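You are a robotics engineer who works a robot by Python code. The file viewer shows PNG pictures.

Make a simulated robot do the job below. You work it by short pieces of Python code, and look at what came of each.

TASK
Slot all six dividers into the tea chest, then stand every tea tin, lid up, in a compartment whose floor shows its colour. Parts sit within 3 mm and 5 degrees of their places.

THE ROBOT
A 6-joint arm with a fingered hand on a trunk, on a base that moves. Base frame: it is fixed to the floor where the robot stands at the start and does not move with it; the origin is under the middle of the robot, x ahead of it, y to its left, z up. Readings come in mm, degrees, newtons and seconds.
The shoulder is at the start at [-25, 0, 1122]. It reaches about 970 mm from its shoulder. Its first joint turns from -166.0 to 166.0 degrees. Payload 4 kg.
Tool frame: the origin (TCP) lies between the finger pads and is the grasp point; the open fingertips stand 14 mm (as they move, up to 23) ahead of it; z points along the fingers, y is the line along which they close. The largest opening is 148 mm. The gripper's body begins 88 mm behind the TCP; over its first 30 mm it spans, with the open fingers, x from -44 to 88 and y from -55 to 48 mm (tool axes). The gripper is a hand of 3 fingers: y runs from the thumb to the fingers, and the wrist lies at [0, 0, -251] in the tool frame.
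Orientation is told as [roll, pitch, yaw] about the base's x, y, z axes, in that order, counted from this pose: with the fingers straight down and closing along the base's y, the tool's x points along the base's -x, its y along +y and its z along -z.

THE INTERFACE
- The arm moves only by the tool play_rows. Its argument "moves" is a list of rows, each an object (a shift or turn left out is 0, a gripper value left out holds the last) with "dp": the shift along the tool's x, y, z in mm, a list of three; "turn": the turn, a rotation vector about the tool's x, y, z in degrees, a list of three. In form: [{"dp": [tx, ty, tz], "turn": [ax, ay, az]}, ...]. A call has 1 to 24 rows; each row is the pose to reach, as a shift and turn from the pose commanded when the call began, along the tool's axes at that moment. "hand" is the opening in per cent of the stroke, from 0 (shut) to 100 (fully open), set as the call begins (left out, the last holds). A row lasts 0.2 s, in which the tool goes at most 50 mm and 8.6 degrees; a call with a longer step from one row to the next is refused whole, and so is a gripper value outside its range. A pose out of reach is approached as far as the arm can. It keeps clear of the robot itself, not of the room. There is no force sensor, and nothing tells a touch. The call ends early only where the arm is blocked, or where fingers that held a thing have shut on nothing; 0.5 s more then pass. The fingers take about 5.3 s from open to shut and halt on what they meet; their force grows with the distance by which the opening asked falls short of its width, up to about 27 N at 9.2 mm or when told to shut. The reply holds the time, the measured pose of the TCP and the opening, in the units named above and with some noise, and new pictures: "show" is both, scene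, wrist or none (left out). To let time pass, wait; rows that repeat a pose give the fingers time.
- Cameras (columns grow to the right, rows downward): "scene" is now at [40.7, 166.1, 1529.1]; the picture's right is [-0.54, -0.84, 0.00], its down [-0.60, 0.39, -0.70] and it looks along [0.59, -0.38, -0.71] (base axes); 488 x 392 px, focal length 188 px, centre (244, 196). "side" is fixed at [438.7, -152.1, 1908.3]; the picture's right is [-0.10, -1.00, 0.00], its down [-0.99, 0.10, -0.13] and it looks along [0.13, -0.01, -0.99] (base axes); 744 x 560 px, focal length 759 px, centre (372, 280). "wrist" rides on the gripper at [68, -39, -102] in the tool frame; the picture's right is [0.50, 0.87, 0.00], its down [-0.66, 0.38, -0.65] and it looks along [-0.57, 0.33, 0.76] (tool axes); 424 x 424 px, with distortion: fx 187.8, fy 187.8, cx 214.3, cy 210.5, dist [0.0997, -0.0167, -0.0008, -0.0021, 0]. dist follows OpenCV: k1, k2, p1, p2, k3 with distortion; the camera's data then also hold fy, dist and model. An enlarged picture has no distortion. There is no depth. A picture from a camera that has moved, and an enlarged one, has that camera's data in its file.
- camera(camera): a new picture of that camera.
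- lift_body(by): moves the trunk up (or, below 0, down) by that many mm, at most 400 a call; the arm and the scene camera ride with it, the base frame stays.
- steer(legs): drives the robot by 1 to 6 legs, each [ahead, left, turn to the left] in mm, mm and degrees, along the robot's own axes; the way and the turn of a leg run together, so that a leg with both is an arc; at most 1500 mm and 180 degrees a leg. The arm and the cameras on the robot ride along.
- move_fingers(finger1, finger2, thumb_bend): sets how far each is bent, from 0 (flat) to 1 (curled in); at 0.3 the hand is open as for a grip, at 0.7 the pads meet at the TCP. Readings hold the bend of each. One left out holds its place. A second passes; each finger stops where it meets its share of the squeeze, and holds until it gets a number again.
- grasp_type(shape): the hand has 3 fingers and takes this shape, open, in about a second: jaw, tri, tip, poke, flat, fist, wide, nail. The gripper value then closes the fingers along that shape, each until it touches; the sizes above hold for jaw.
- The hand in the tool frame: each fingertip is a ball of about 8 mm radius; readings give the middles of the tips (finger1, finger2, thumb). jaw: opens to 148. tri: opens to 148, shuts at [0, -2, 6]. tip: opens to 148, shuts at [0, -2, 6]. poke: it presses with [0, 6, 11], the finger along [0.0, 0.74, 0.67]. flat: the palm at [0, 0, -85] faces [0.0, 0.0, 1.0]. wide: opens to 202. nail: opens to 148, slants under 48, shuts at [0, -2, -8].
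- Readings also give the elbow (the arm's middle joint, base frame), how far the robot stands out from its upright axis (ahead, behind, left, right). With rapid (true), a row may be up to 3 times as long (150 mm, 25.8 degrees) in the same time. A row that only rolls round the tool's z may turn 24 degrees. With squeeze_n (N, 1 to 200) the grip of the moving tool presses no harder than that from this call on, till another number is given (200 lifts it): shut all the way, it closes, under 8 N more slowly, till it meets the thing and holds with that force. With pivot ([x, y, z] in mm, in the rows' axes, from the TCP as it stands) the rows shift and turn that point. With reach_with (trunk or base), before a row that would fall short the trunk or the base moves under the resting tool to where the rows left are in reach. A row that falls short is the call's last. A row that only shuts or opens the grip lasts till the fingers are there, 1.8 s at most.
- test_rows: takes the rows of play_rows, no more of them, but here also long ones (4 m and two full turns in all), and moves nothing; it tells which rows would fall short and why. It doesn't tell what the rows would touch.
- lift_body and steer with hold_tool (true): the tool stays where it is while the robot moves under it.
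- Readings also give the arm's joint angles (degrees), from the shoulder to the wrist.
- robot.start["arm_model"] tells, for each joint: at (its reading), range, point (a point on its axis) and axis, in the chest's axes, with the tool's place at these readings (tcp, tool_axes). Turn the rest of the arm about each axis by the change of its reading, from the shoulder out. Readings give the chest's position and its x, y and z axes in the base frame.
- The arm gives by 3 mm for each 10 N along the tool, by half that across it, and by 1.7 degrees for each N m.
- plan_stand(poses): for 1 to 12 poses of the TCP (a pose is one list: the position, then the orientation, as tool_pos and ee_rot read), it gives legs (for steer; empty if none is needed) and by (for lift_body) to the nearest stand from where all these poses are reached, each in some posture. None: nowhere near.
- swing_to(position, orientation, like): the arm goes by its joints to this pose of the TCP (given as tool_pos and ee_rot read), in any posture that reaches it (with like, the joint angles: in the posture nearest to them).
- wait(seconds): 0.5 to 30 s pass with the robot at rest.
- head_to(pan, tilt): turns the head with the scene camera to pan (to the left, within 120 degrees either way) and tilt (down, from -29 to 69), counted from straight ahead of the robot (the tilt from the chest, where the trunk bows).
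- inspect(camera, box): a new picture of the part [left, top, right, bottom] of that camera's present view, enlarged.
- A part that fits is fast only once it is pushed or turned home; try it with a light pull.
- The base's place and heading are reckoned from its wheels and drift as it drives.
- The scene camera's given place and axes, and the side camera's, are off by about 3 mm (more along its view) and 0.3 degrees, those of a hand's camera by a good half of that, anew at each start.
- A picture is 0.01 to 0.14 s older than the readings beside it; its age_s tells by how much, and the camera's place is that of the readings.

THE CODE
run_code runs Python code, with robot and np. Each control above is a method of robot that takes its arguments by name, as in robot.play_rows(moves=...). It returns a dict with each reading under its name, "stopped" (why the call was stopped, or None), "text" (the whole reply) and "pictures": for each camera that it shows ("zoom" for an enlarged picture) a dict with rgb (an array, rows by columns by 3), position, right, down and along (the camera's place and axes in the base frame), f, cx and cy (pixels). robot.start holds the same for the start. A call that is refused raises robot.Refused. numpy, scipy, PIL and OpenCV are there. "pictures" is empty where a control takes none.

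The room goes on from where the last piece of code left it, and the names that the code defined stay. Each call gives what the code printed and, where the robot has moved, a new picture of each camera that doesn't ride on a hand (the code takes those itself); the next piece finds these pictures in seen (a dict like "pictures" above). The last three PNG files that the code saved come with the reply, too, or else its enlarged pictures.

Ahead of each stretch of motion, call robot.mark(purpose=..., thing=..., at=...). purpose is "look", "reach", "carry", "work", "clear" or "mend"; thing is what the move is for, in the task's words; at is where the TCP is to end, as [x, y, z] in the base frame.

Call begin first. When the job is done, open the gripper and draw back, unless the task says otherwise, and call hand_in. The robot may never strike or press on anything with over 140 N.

Request:
begin()

```text
The code runs in /workdir/runs/start0.
t: 0.0
tool_pos: [293.3, -302.8, 1096.5]
ee_rot: [0.1, 0.0, 0.0]
opening: 147.4
shape: jaw
bend: [0.3, 0.3, 0.3]
fingertips: [[71.0, 40.5, 5.7], [-71.2, 41.6, 5.9], [0.2, -81.7, 5.6]]
joint angles: [46.7, 7.1, 0.0, 106.1, 6.4, 61.5, -139.5]
elbow: [81.8, -61.4, 1473.0]
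trunk travel left (down, up): [-272.0, 45.0]
robot x, y, heading: [-3.5, -3.1, 0.5]
stands out: [377.0, 280.0, 361.0, 394.0]
chest position: [-56.2, 0.1, 1125.7]
chest axes: [[0.9908, 0.0, -0.1355], [0.0, 1.0, 0.0], [0.1355, 0.0, 0.9908]]
head pan, tilt: [-32.8, 45.3]
at 0 s; pictures: scene, side
```

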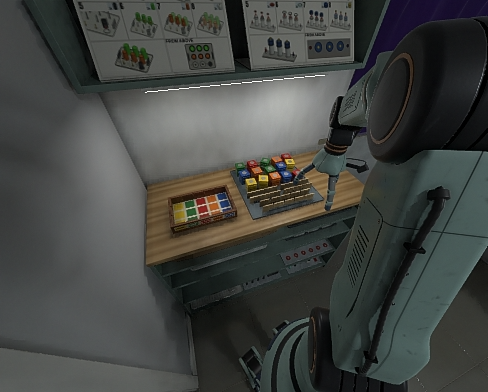

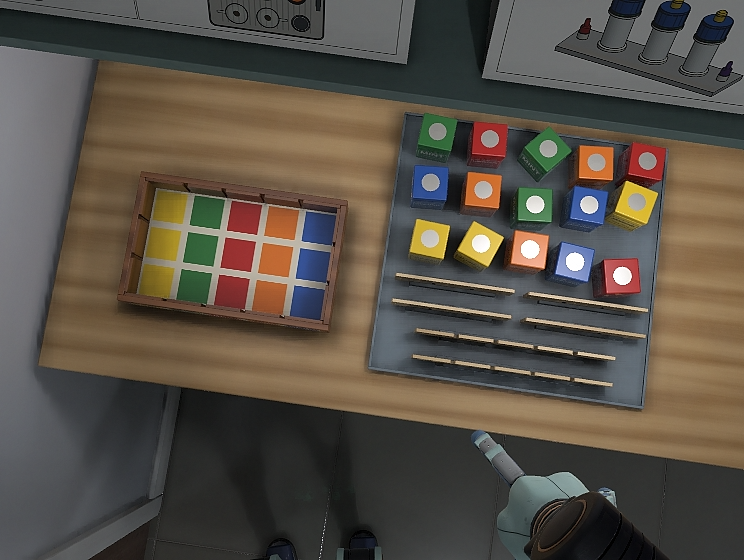

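```python
from PIL import Image
import json
print(robot.start.keys())
print(robot.start['arm_model'])
def save(p,name,scale=1):
    im=Image.fromarray(p['rgb'])
    if scale!=1: im=im.resize((int(im.width*scale),int(im.height*scale)),Image.LANCZOS)
    im.save(name)
z1=robot.inspect(camera='side',box=[105,155,365,350])
print(z1['text'])
z1=z1['pictures']['zoom']; print({k:v for k,v in z1.items() if k!='rgb'}, z1['rgb'].shape)
z2=robot.inspect(camera='side',box=[360,235,670,425])['pictures']['zoom']
z3=robot.inspect(camera='side',box=[390,100,680,310])['pictures']['zoom']
save(z1,'a.png');save(z2,'b.png');save(z3,'c.png')
```

```text
dict_keys(['stopped', 'text', 't', 'tool_pos', 'ee_rot', 'opening', 'shape', 'bend', 'fingertips', 'joint angles', 'elbow', 'trunk travel left (down, up)', 'robot x, y, heading', 'stands out', 'chest position', 'chest axes', 'head pan, tilt', 'pictures', 'arm_model'])
{'at': [46.68, 7.15, 0.0, 106.14, 6.45, 61.51, -139.5], 'range': [[-164.0, 164.0], [-84.0, 118.0], [0.0, 0.0], [2.0, 147.0], [-164.0, 164.0], [-115.0, 115.0], [-172.0, 172.0]], 'point': [[30.0, 0.0, -167.5], [30.0, 0.0, 0.0], [39.6, -10.2, 111.4], [87.8, -61.3, 366.8], [167.8, -146.2, 358.0], [316.0, -303.2, 265.1], [325.4, -303.2, 195.7]], 'axis': [[0.0, 0.0, -1.0], [0.7275, 0.6861, 0.0], [0.0, 0.0, 0.0], [0.7275, 0.6861, 0.0], [0.6302, -0.6683, -0.3952], [0.7534, 0.6495, 0.1031], [0.1356, 0.0, -0.9908]], 'slides': [False, False, False, False, False, False, False], 'tcp': [349.9, -303.2, 16.7], 'tool_axes': [[-0.9908, -0.0001, -0.1356], [-0.0001, 1.0, 0.0], [0.1356, 0.0, -0.9908]]}
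2.86 times; it has an f, cx and cy of its own
{'position': array([ 438.7, -152.1, 1908.3]), 'right': array([-0.0961, -0.9954,  0.    ]), 'down': array([-0.9869,  0.0953, -0.1298]), 'along': array([ 0.1292, -0.0125, -0.9915]), 'f': 2171.9, 'cx': 764.0, 'cy': 358.7, 'age_s': 0.039} (560, 744, 3)
at 0 s; pictures: a.png, b.png, c.png
```

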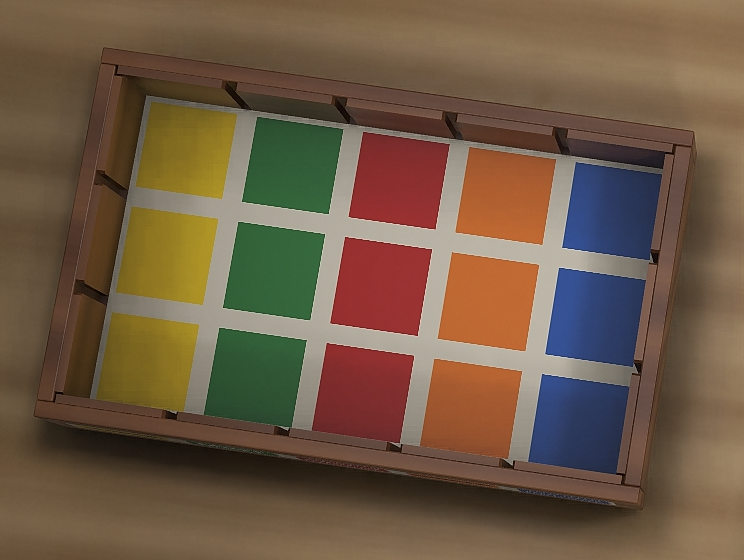

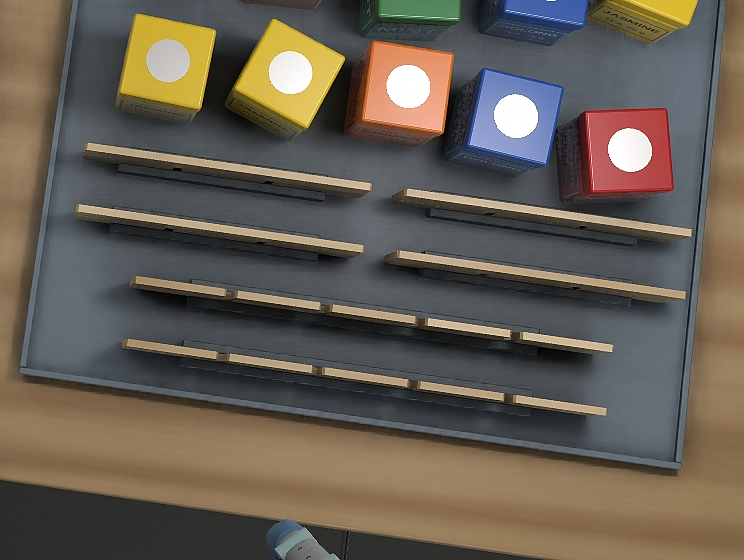

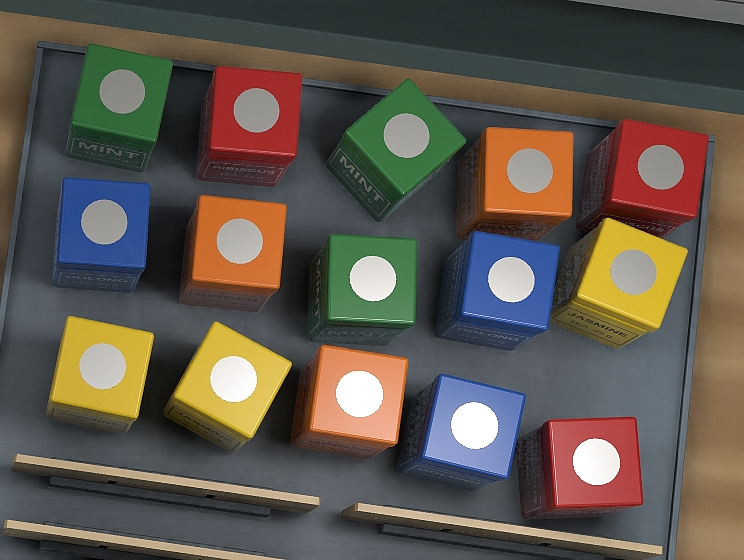

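```python
s1=robot.inspect(camera='scene',box=[162,175,244,241])['pictures']['zoom']
s2=robot.inspect(camera='scene',box=[240,165,325,225])['pictures']['zoom']
s3=robot.inspect(camera='scene',box=[225,140,310,205])['pictures']['zoom']
print({k:v for k,v in s1.items() if k!='rgb'}, s1['rgb'].shape)
save(s1,'a.png',2);save(s2,'b.png',2);save(s3,'c.png',2)
```

```text
{'position': array([  40.7,  166.1, 1529.1]), 'right': array([-0.542 , -0.8404,  0.    ]), 'down': array([-0.5972,  0.3851, -0.7036]), 'along': array([ 0.5913, -0.3814, -0.7106]), 'f': 1117.0, 'cx': 487.5, 'cy': 124.7, 'age_s': 0.031} (392, 488, 3)
at 0 s; pictures: a.png, b.png, c.png
```

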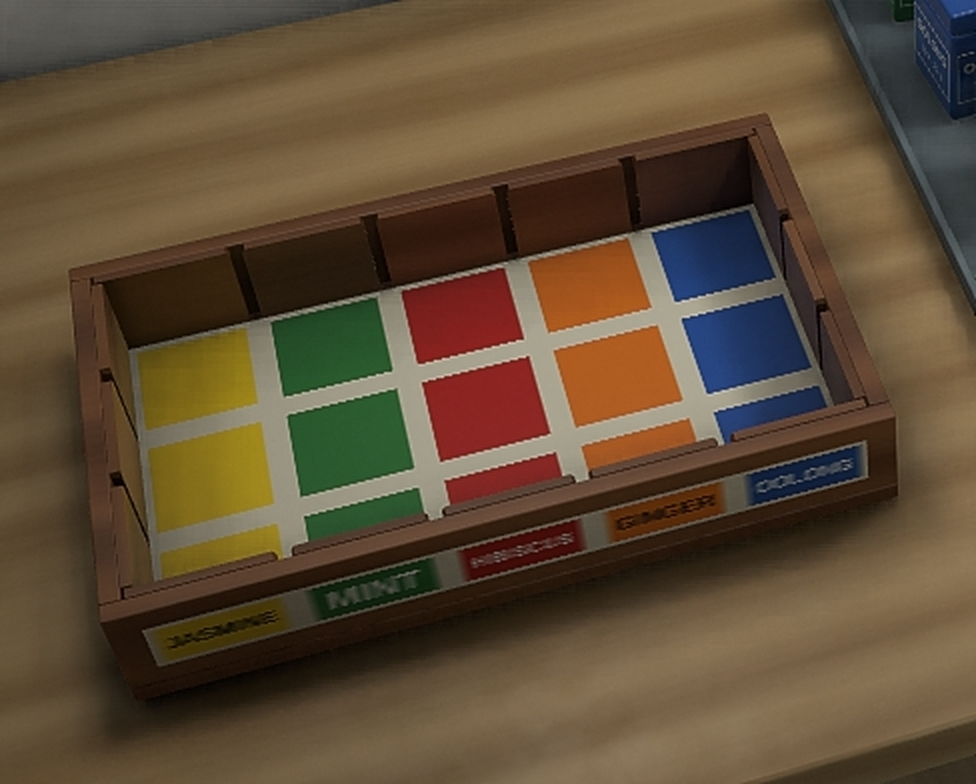

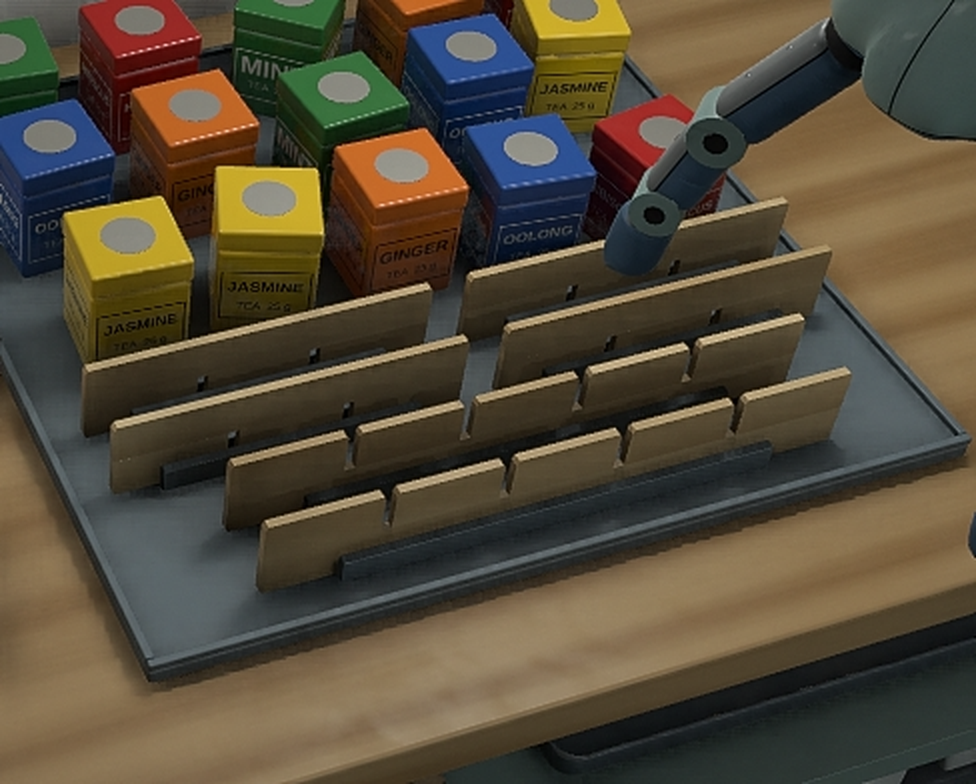

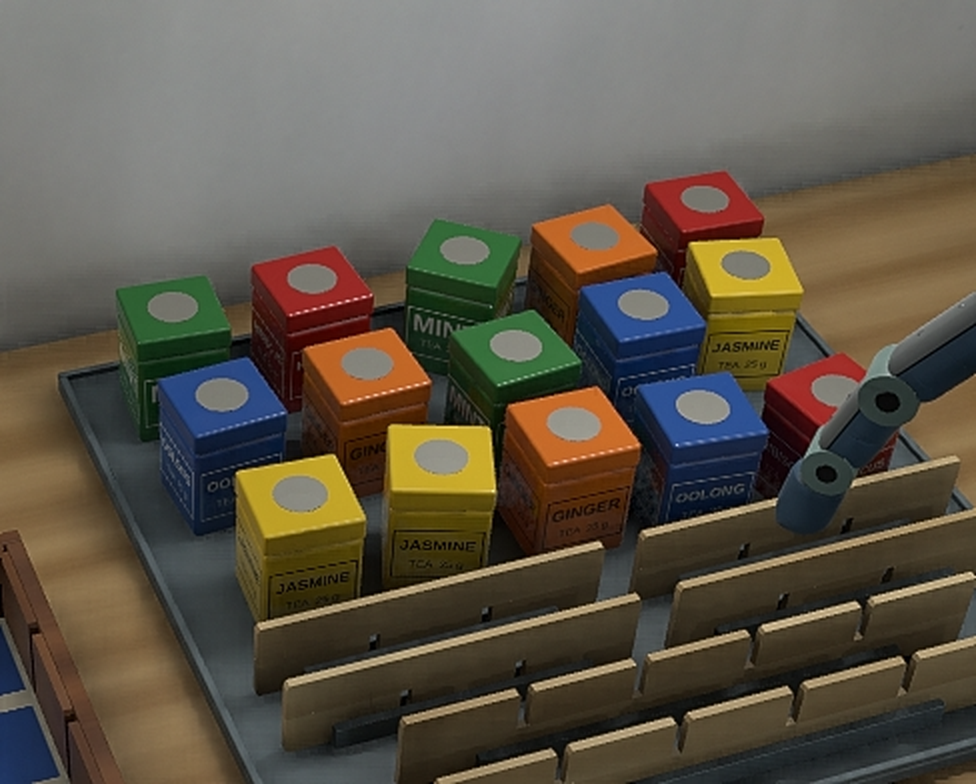

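```python
import cv2
from scipy.spatial.transform import Rotation as Rot
from scipy.optimize import least_squares
np.set_printoptions(precision=2,suppress=True,linewidth=160)
def ray(p,u,v):
    d=np.array(p['right'])*(u-p['cx'])/p['f']+np.array(p['down'])*(v-p['cy'])/p['f']+np.array(p['along'])
    return np.array(p['position'],float),d/np.linalg.norm(d)
def proj(p,X):
    X=np.asarray(X,float)-p['position']
    z=X@np.array(p['along'])
    return np.stack([p['cx']+p['f']*(X@np.array(p['right']))/z,p['cy']+p['f']*(X@np.array(p['down']))/z],-1)
def onz(p,u,v,z):
    o,d=ray(p,u,v); return o+d*(z-o[2])/d[2]
def tri(*obs):
    A=np.zeros((3,3));b=np.zeros(3);rs=[]
    for p,u,v in obs:
        o,d=ray(p,u,v);M=np.eye(3)-np.outer(d,d);A+=M;b+=M@o;rs.append((o,M))
    X=np.linalg.solve(A,b)
    return X,[round(float(np.linalg.norm(M@(X-o))),2) for o,M in rs]
print('chest rim')
for a,b in [((103,48),(69,270)),((695,131),(767,114)),((642,506),(894,416)),((34,415),(101,620))]:
    print(tri((z1,*a),(s1,b[0]/2,b[1]/2)))
print('floor')
for a,b in [((257,117),(272,321)),((343,129),(377,297)),((329,214),(392,371)),((242,202),(284,397)),((345,237),(423,383)),((432,249),(528,357)),((418,336),(549,434)),((331,323),(440,461)),((575,162),(653,231))]:
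    print(tri((z1,*a),(s1,b[0]/2,b[1]/2)))
print('tins')
for a,b in [((122,91),(172,306)),((256,110),(311,278)),((406,135),(464,250)),((529,171),(594,235)),((660,167),(704,199)),((104,222),(222,395)),((240,241),(367,364)),((372,278),(516,345)),((511,279),(643,304)),((633,272),(745,265)),((102,366),(299,494)),((233,379),(441,457)),((359,393),(573,424)),((474,425),(703,407))]:
    print(tri((z3,*a),(s3,b[0]/2,b[1]/2)))
print('div')
for a,b in [((86,147),(85,367)),((371,187),(430,286)),((78,209),(114,425)),((363,249),(466,339)),((407,193),(467,273)),((690,233),(785,200)),((398,255),(507,326)),((685,295),(829,249)),((135,280),(229,461)),((612,348),(802,316)),((127,343),(263,523)),((606,411),(849,370))]:
    print(tri((z2,*a),(s2,b[0]/2,b[1]/2)))
print('tray', tri((z2,20,374),(s2,148/2,667/2)),tri((z2,682,468),(s2,970/2,438/2)))
w=robot.camera(camera='wrist')['pictures']['wrist']; print({k:v for k,v in w.items() if k!='rgb'})
save(w,'a.png',2)
```

```text
chest rim
(array([749.13, 134.26, 899.05]), [0.81, 0.81])
(array([ 682.4 , -142.77,  896.97]), [0.14, 0.14])
(array([ 507.63, -100.83,  899.07]), [1.15, 1.15])
(array([575.88, 175.5 , 901.17]), [0.97, 0.97])
floor
(array([718.64,  71.46, 860.53]), [0.91, 0.91])
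(array([708.79,  29.94, 859.74]), [0.73, 0.73])
(array([667.1 ,  40.21, 859.44]), [0.37, 0.37])
(array([676.86,  81.86, 860.21]), [0.71, 0.71])
(array([654.61,  32.73, 859.59]), [0.86, 0.86])
(array([644.87,  -8.81, 859.04]), [0.41, 0.41])
(array([602.57,   1.4 , 859.87]), [0.14, 0.14])
(array([612.82,  42.83, 860.27]), [0.43, 0.43])
(array([680.79, -82.93, 860.8 ]), [0.99, 0.99])
tins
(array([ 760.57, -272.1 ,  918.67]), [0.01, 0.01])
(array([ 743.77, -340.97,  918.32]), [0.22, 0.22])
(array([ 722.88, -417.83,  917.88]), [0.25, 0.25])
(array([ 697.3 , -479.08,  918.69]), [0.42, 0.42])
(array([ 693.31, -548.1 ,  917.23]), [0.55, 0.55])
(array([ 691.17, -255.33,  918.35]), [0.15, 0.15])
(array([ 674.59, -324.63,  917.78]), [0.15, 0.15])
(array([ 648.16, -390.66,  918.44]), [0.04, 0.04])
(array([ 641.04, -462.36,  917.89]), [0.32, 0.32])
(array([ 638.93, -525.98,  917.38]), [0.6, 0.6])
(array([ 615.48, -246.08,  918.49]), [0.0, 0.0])
(array([ 602.26, -312.63,  918.33]), [0.04, 0.04])
(array([ 588.88, -376.42,  917.96]), [0.18, 0.18])
(array([ 566.56, -433.34,  917.99]), [0.09, 0.09])
div
(array([ 574.43, -197.45,  898.75]), [0.08, 0.08])
(array([ 537.23, -353.77,  895.89]), [0.26, 0.26])
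(array([ 540.4 , -189.37,  897.91]), [0.16, 0.16])
(array([ 503.19, -345.17,  895.65]), [0.3, 0.3])
(array([ 532.54, -372.01,  898.11]), [1.46, 1.46])
(array([ 494.67, -527.65,  895.68]), [0.47, 0.47])
(array([ 498.03, -363.49,  897.96]), [0.55, 0.55])
(array([ 460.82, -520.31,  894.49]), [0.57, 0.57])
(array([ 498.12, -216.64,  898.57]), [0.43, 0.43])
(array([ 435.5 , -475.51,  896.21]), [0.33, 0.33])
(array([ 464.14, -208.46,  898.41]), [0.68, 0.68])
(array([ 401.6 , -467.6 ,  895.83]), [0.33, 0.33])
tray (array([ 453.36, -147.95,  861.49]), [0.64, 0.64]) (array([ 364.84, -517.21,  858.8 ]), [1.1, 1.1])
{'position': array([ 225.1, -343. , 1196.4]), 'right': array([-0.5 ,  0.87,  0.  ]), 'down': array([0.66, 0.38, 0.65]), 'along': array([ 0.57,  0.33, -0.76]), 'f': 187.8, 'cx': 214.3, 'cy': 210.5, 'fy': 187.8, 'dist': array([ 0.1 , -0.02, -0.  , -0.  ,  0.  ]), 'model': 'radial', 'age_s': 0.043}
at 0 s; pictures: a.png
```

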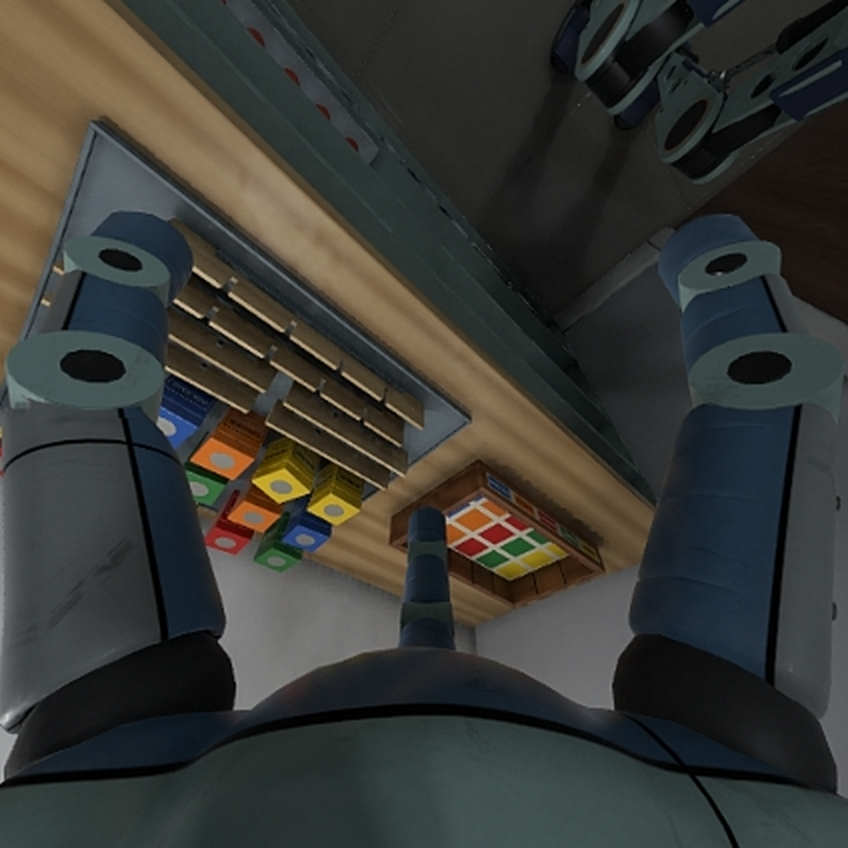

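```python
S=robot.camera(camera='side')['pictures']['side']; C=robot.camera(camera='scene')['pictures']['scene']
save(C,'a.png',2.5)
h1=robot.inspect(camera='scene',box=[280,125,385,220])['pictures']['zoom']; save(h1,'b.png',2)
h2=robot.inspect(camera='side',box=[200,400,744,560])['pictures']['zoom']; save(h2,'c.png',2)
print('table edge',onz(S,40,366,850),onz(S,744,468,850),onz(S,99,60,850))
for z in (1250,1300,1350,1400):
    print(z,onz(S,100,60,z),onz(S,744,147,z),onz(C,80,93,z),onz(C,365,68,z))
print(robot.plan_stand(poses=[[693,-548,925,0,0,0],[760,-272,925,0,0,0],[705,110,925,0,0,0],[433,-338,900,0,0,76],[693,-548,1000,0,0,0],[705,110,1000,0,0,0]])['text'])
```

```text
table edge [501.19 304.06 850.  ] [ 270.85 -645.    850.  ] [937.77 200.61 850.  ]
1250 [ 749.05   66.39 1250.  ] [ 612.   -503.46 1250.  ] [1233.96  286.6  1250.  ] [  822.15 -1259.53  1250.  ]
1300 [ 725.48   49.8  1300.  ] [ 598.84 -476.77 1300.  ] [1020.19  265.01 1300.  ] [  682.15 -1004.13  1300.  ]
1350 [ 701.91   33.2  1350.  ] [ 585.68 -450.09 1350.  ] [ 806.42  243.42 1350.  ] [ 542.16 -748.74 1350.  ]
1400 [ 678.33   16.61 1400.  ] [ 572.52 -423.4  1400.  ] [ 592.65  221.84 1400.  ] [ 402.16 -493.34 1400.  ]
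legs: None
by: None
at 0 s; pictures: scene, side, a.png, b.png, c.png
```

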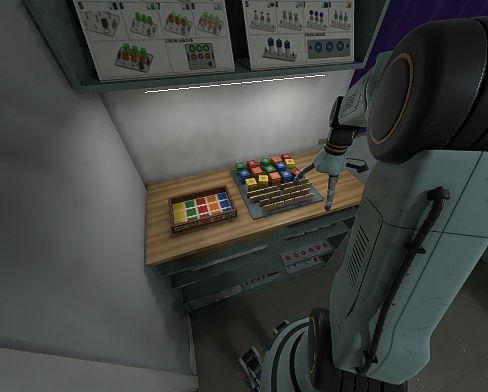

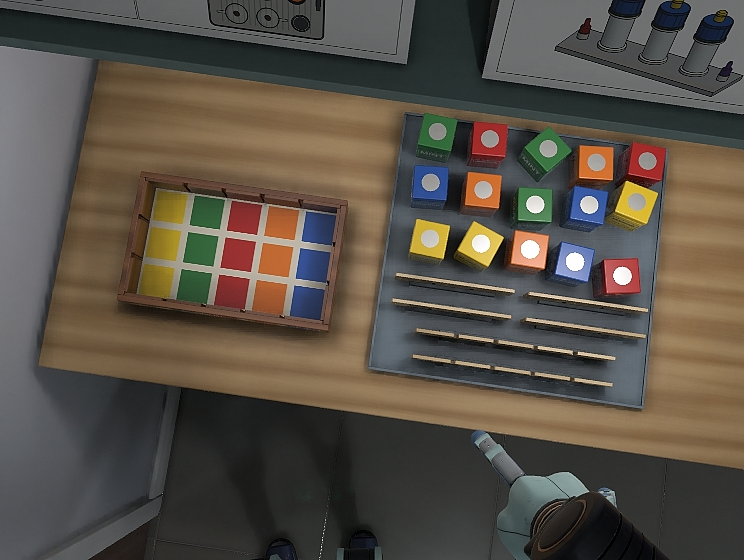

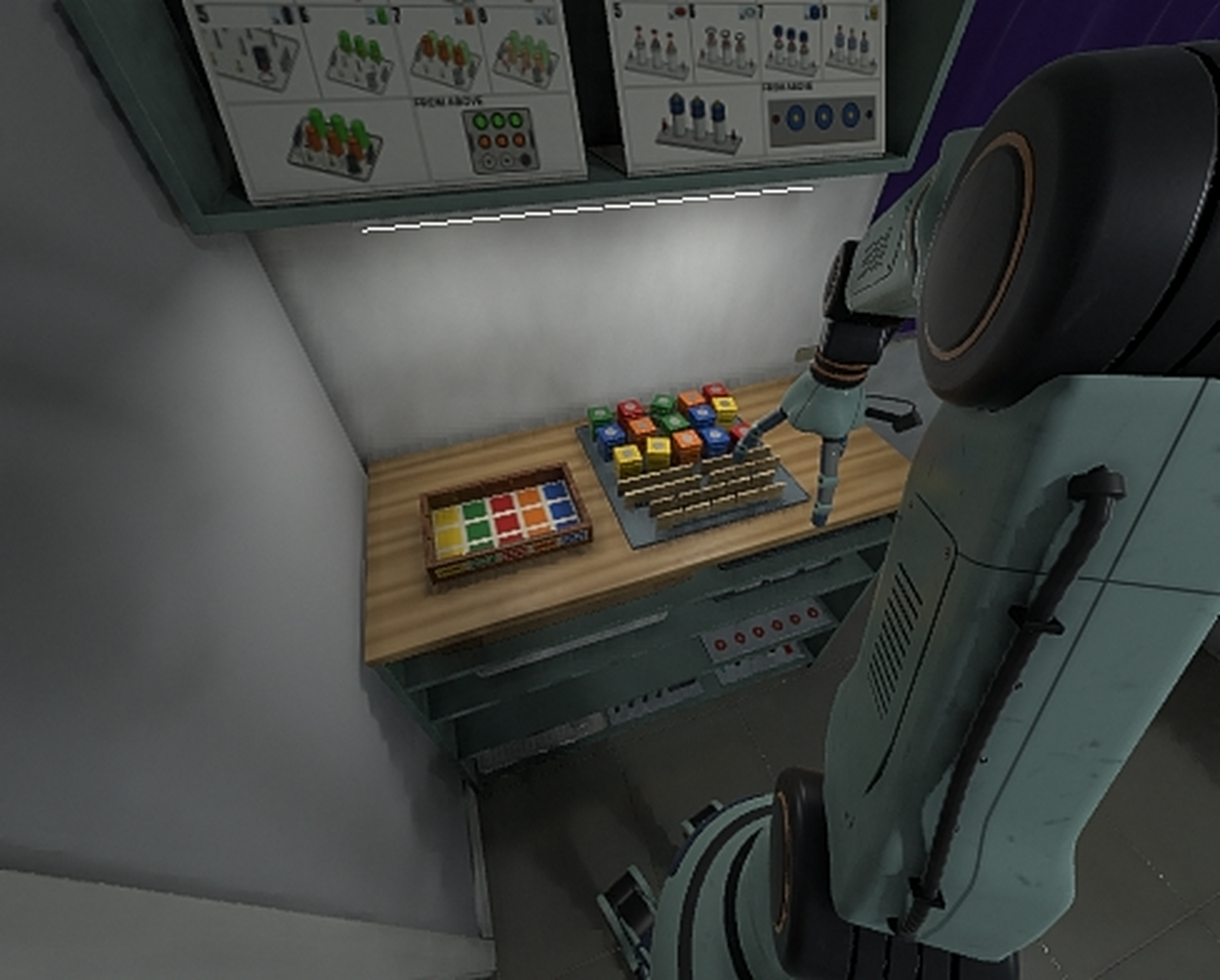

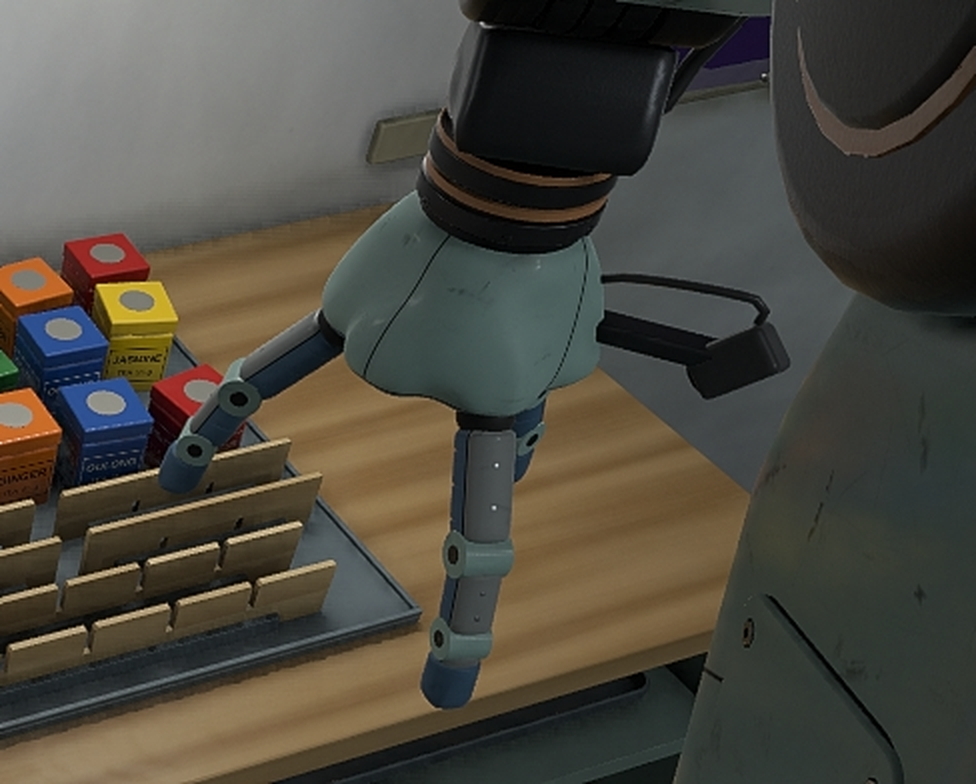

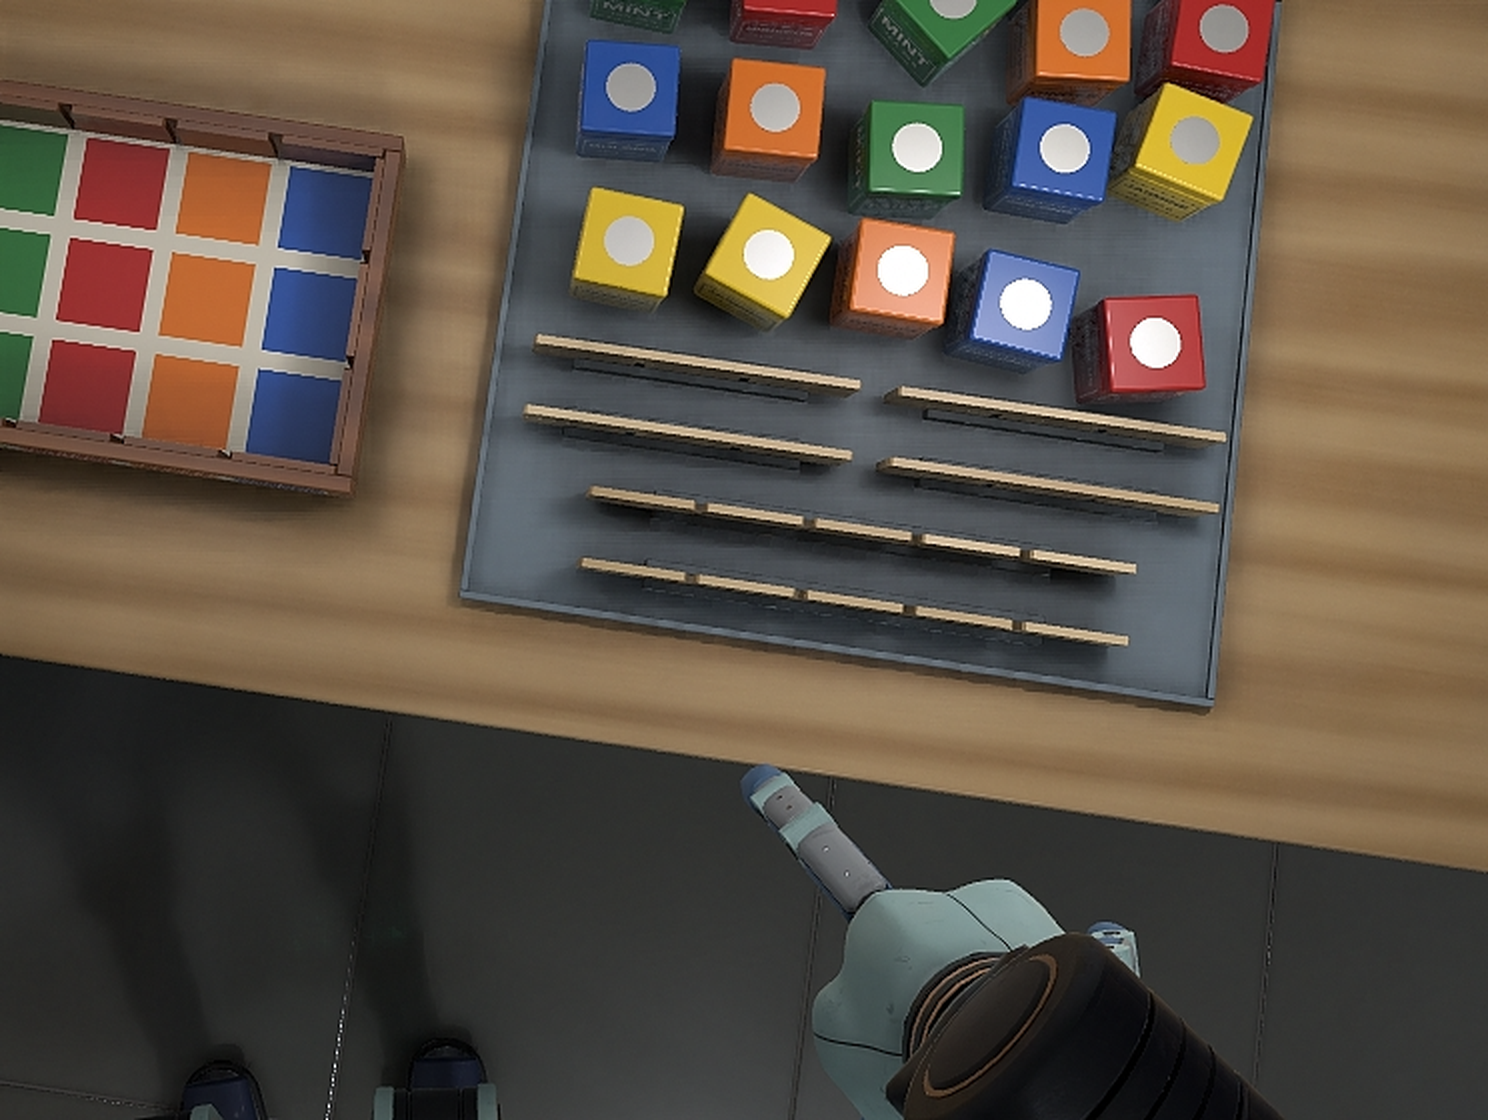

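```python
TH=np.radians(-13.6)
def ab(X): X=np.asarray(X,float); return np.array([X[0]*np.cos(TH)+X[1]*np.sin(TH),-X[0]*np.sin(TH)+X[1]*np.cos(TH),*X[2:]])
def xy(X): X=np.asarray(X,float); return np.array([X[0]*np.cos(TH)-X[1]*np.sin(TH),X[0]*np.sin(TH)+X[1]*np.cos(TH),*X[2:]])
for ps in ([[693,-548,925,0,0,0]],[[760,-272,925,0,0,0]],[[705,110,925,0,0,0]],[[433,-338,900,0,0,76]],[[433,-338,900,0,0,-104]],[[628,17,900,0,0,0],[433,-338,900,0,0,0]],[[693,-548,925,0,0,0],[705,110,925,0,0,0]],[[693,-548,925,0,0,0],[680,5,925,0,0,0]],[[760,-272,925,0,0,0],[705,110,925,0,0,0]],[[639,-526,925,0,0,0],[705,110,925,0,0,0]]):
    r=robot.plan_stand(poses=ps); print(ps,r['legs'],r['by'])
print(ab(onz(S,362,532,80)),ab(onz(S,280,540,80)))
for b in ([200,230,400,392],):
    h=robot.inspect(camera='scene',box=b)['pictures']['zoom']; save(h,'a.png',2)
h=robot.inspect(camera='wrist',box=[240,0,424,184])['pictures']['zoom']; save(h,'b.png',2)
h=robot.inspect(camera='scene',box=[130,200,380,330])['pictures']['zoom']; save(h,'c.png',2)
```

```text
[[693, -548, 925, 0, 0, 0]] [[75.0, -300.0, 0.0], [0.0, 0.0, 30.0]] 0.0
[[760, -272, 925, 0, 0, 0]] [[150.0, 0.0, 0.0], [0.0, 0.0, 30.0]] 0.0
[[705, 110, 925, 0, 0, 0]] [[150.0, 0.0, 0.0]] 0.0
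[[433, -338, 900, 0, 0, 76]] [] 0.0
[[433, -338, 900, 0, 0, -104]] [] 0.0
[[628, 17, 900, 0, 0, 0], [433, -338, 900, 0, 0, 0]] [[75.0, 0.0, 0.0]] 0.0
[[693, -548, 925, 0, 0, 0], [705, 110, 925, 0, 0, 0]] None None
[[693, -548, 925, 0, 0, 0], [680, 5, 925, 0, 0, 0]] None None
[[760, -272, 925, 0, 0, 0], [705, 110, 925, 0, 0, 0]] [[150.0, 0.0, 0.0], [0.0, 0.0, 30.0]] 0.0
[[639, -526, 925, 0, 0, 0], [705, 110, 925, 0, 0, 0]] None None
[110.05 -71.22  80.  ] [ 65.43 115.    80.  ]
at 0 s; pictures: scene, side, a.png, b.png, c.png
```

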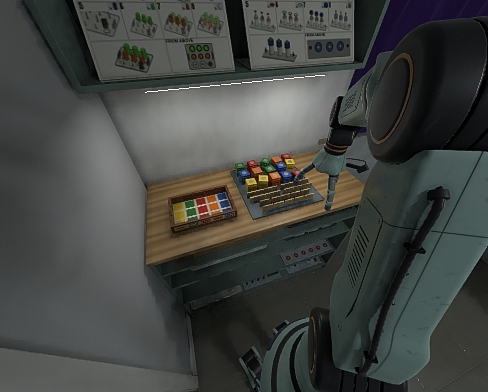

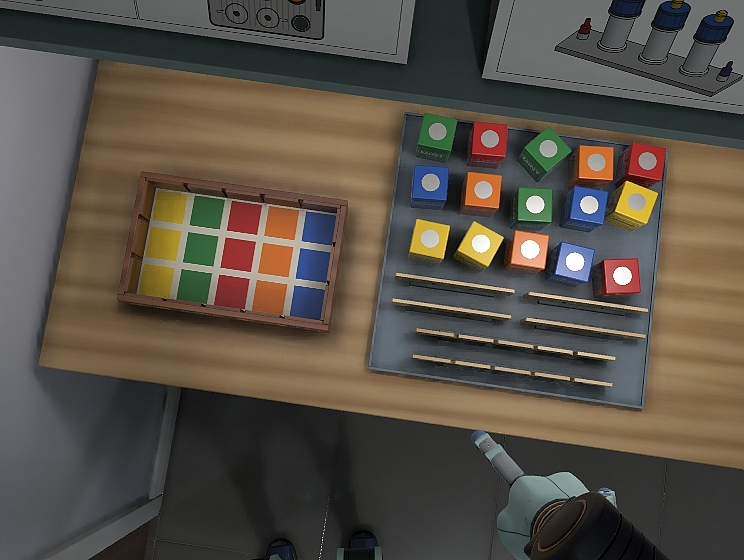

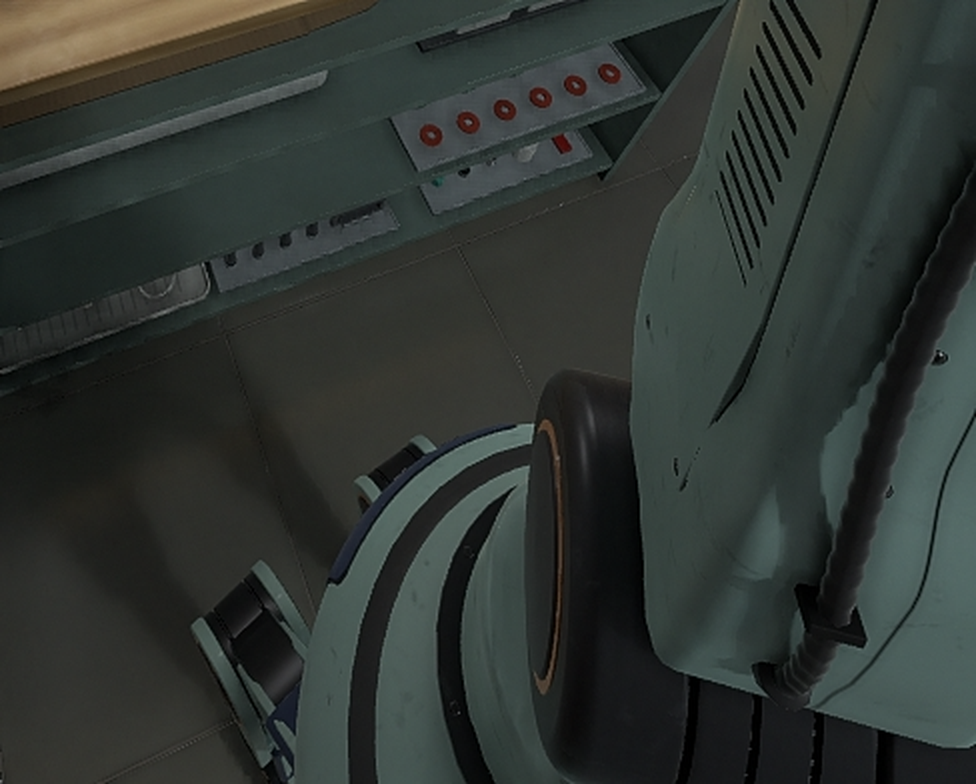

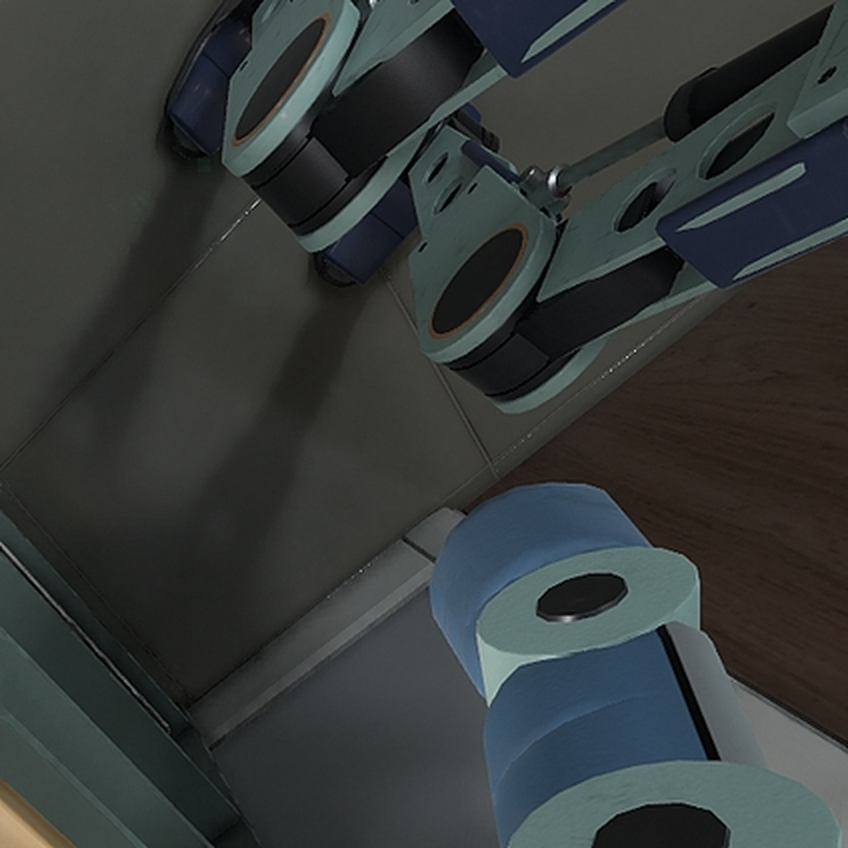

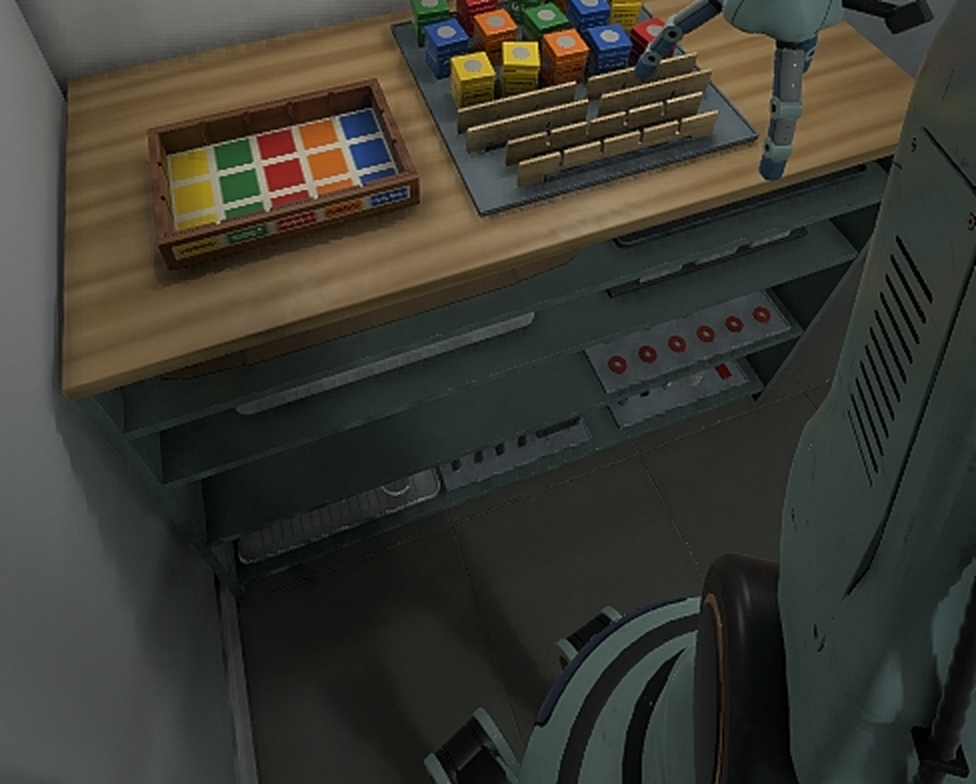

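```python
import time
def zoom(cam,box): return robot.inspect(camera=cam,box=[float(b) for b in box])['pictures']['zoom']
def mosaic(cam,box,K=6):
    W,H,f,cx,cy={'side':(744,560,759,372,280),'scene':(488,392,188,244,196)}[cam]
    tw,th=W/K,H/K
    l,t,r,b=box
    nx=int(np.ceil((r-l-tw)/(tw-6)))+1; ny=int(np.ceil((b-t-th)/(th-6)))+1
    out=dict(f=f*K,cx=(cx-l)*K,cy=(cy-t)*K)
    sz=(int((r-l)*K),int((b-t)*K)); acc=np.zeros((sz[1],sz[0],3),np.float32); wt=np.zeros((sz[1],sz[0],1),np.float32)
    for x in np.linspace(l,r-tw,max(nx,1)):
        for y in np.linspace(t,b-th,max(ny,1)):
            p=zoom(cam,[x,y,x+tw,y+th]); s=out['f']/p['f']
            M=np.array([[s,0,out['cx']-s*p['cx']],[0,s,out['cy']-s*p['cy']]])
            acc+=cv2.warpAffine(p['rgb'].astype(np.float32),M,sz); wt[...,0]+=cv2.warpAffine(np.ones(p['rgb'].shape[:2],np.float32),M,sz)
    for k in ('position','right','down','along'): out[k]=np.array(p[k],float)
    out['rgb']=(acc/np.maximum(wt,1e-6)).clip(0,255).astype(np.uint8)
    return out
t0=time.time()
M0=mosaic('side',[105,100,685,420]); print(time.time()-t0, M0['rgb'].shape)
def rect(p,a0,a1,b0,b1,z,res=0.25):
    A,B=np.meshgrid(np.arange(a1,a0,-res),np.arange(b1,b0,-res),indexing='ij')
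    X=np.stack([A*np.cos(TH)-B*np.sin(TH),A*np.sin(TH)+B*np.cos(TH),np.full_like(A,z)],-1)
    uv=proj(p,X).astype(np.float32)
    return cv2.remap(p['rgb'],uv[...,0],uv[...,1],cv2.INTER_CUBIC)
def gam(im,g=0.7): return (255*(im/255.)**g).astype(np.uint8)
Image.fromarray(gam(rect(M0,505,705,10,320,899,0.2))).save('a.png')
Image.fromarray(rect(M0,480,620,-410,-40,897,0.25)).save('b.png')
Image.fromarray(rect(M0,610,850,-410,-40,918,0.25)).save('c.png')
```

```text
14.094433546066284 (1920, 3480, 3)
at 0 s; pictures: a.png, b.png, c.png
```

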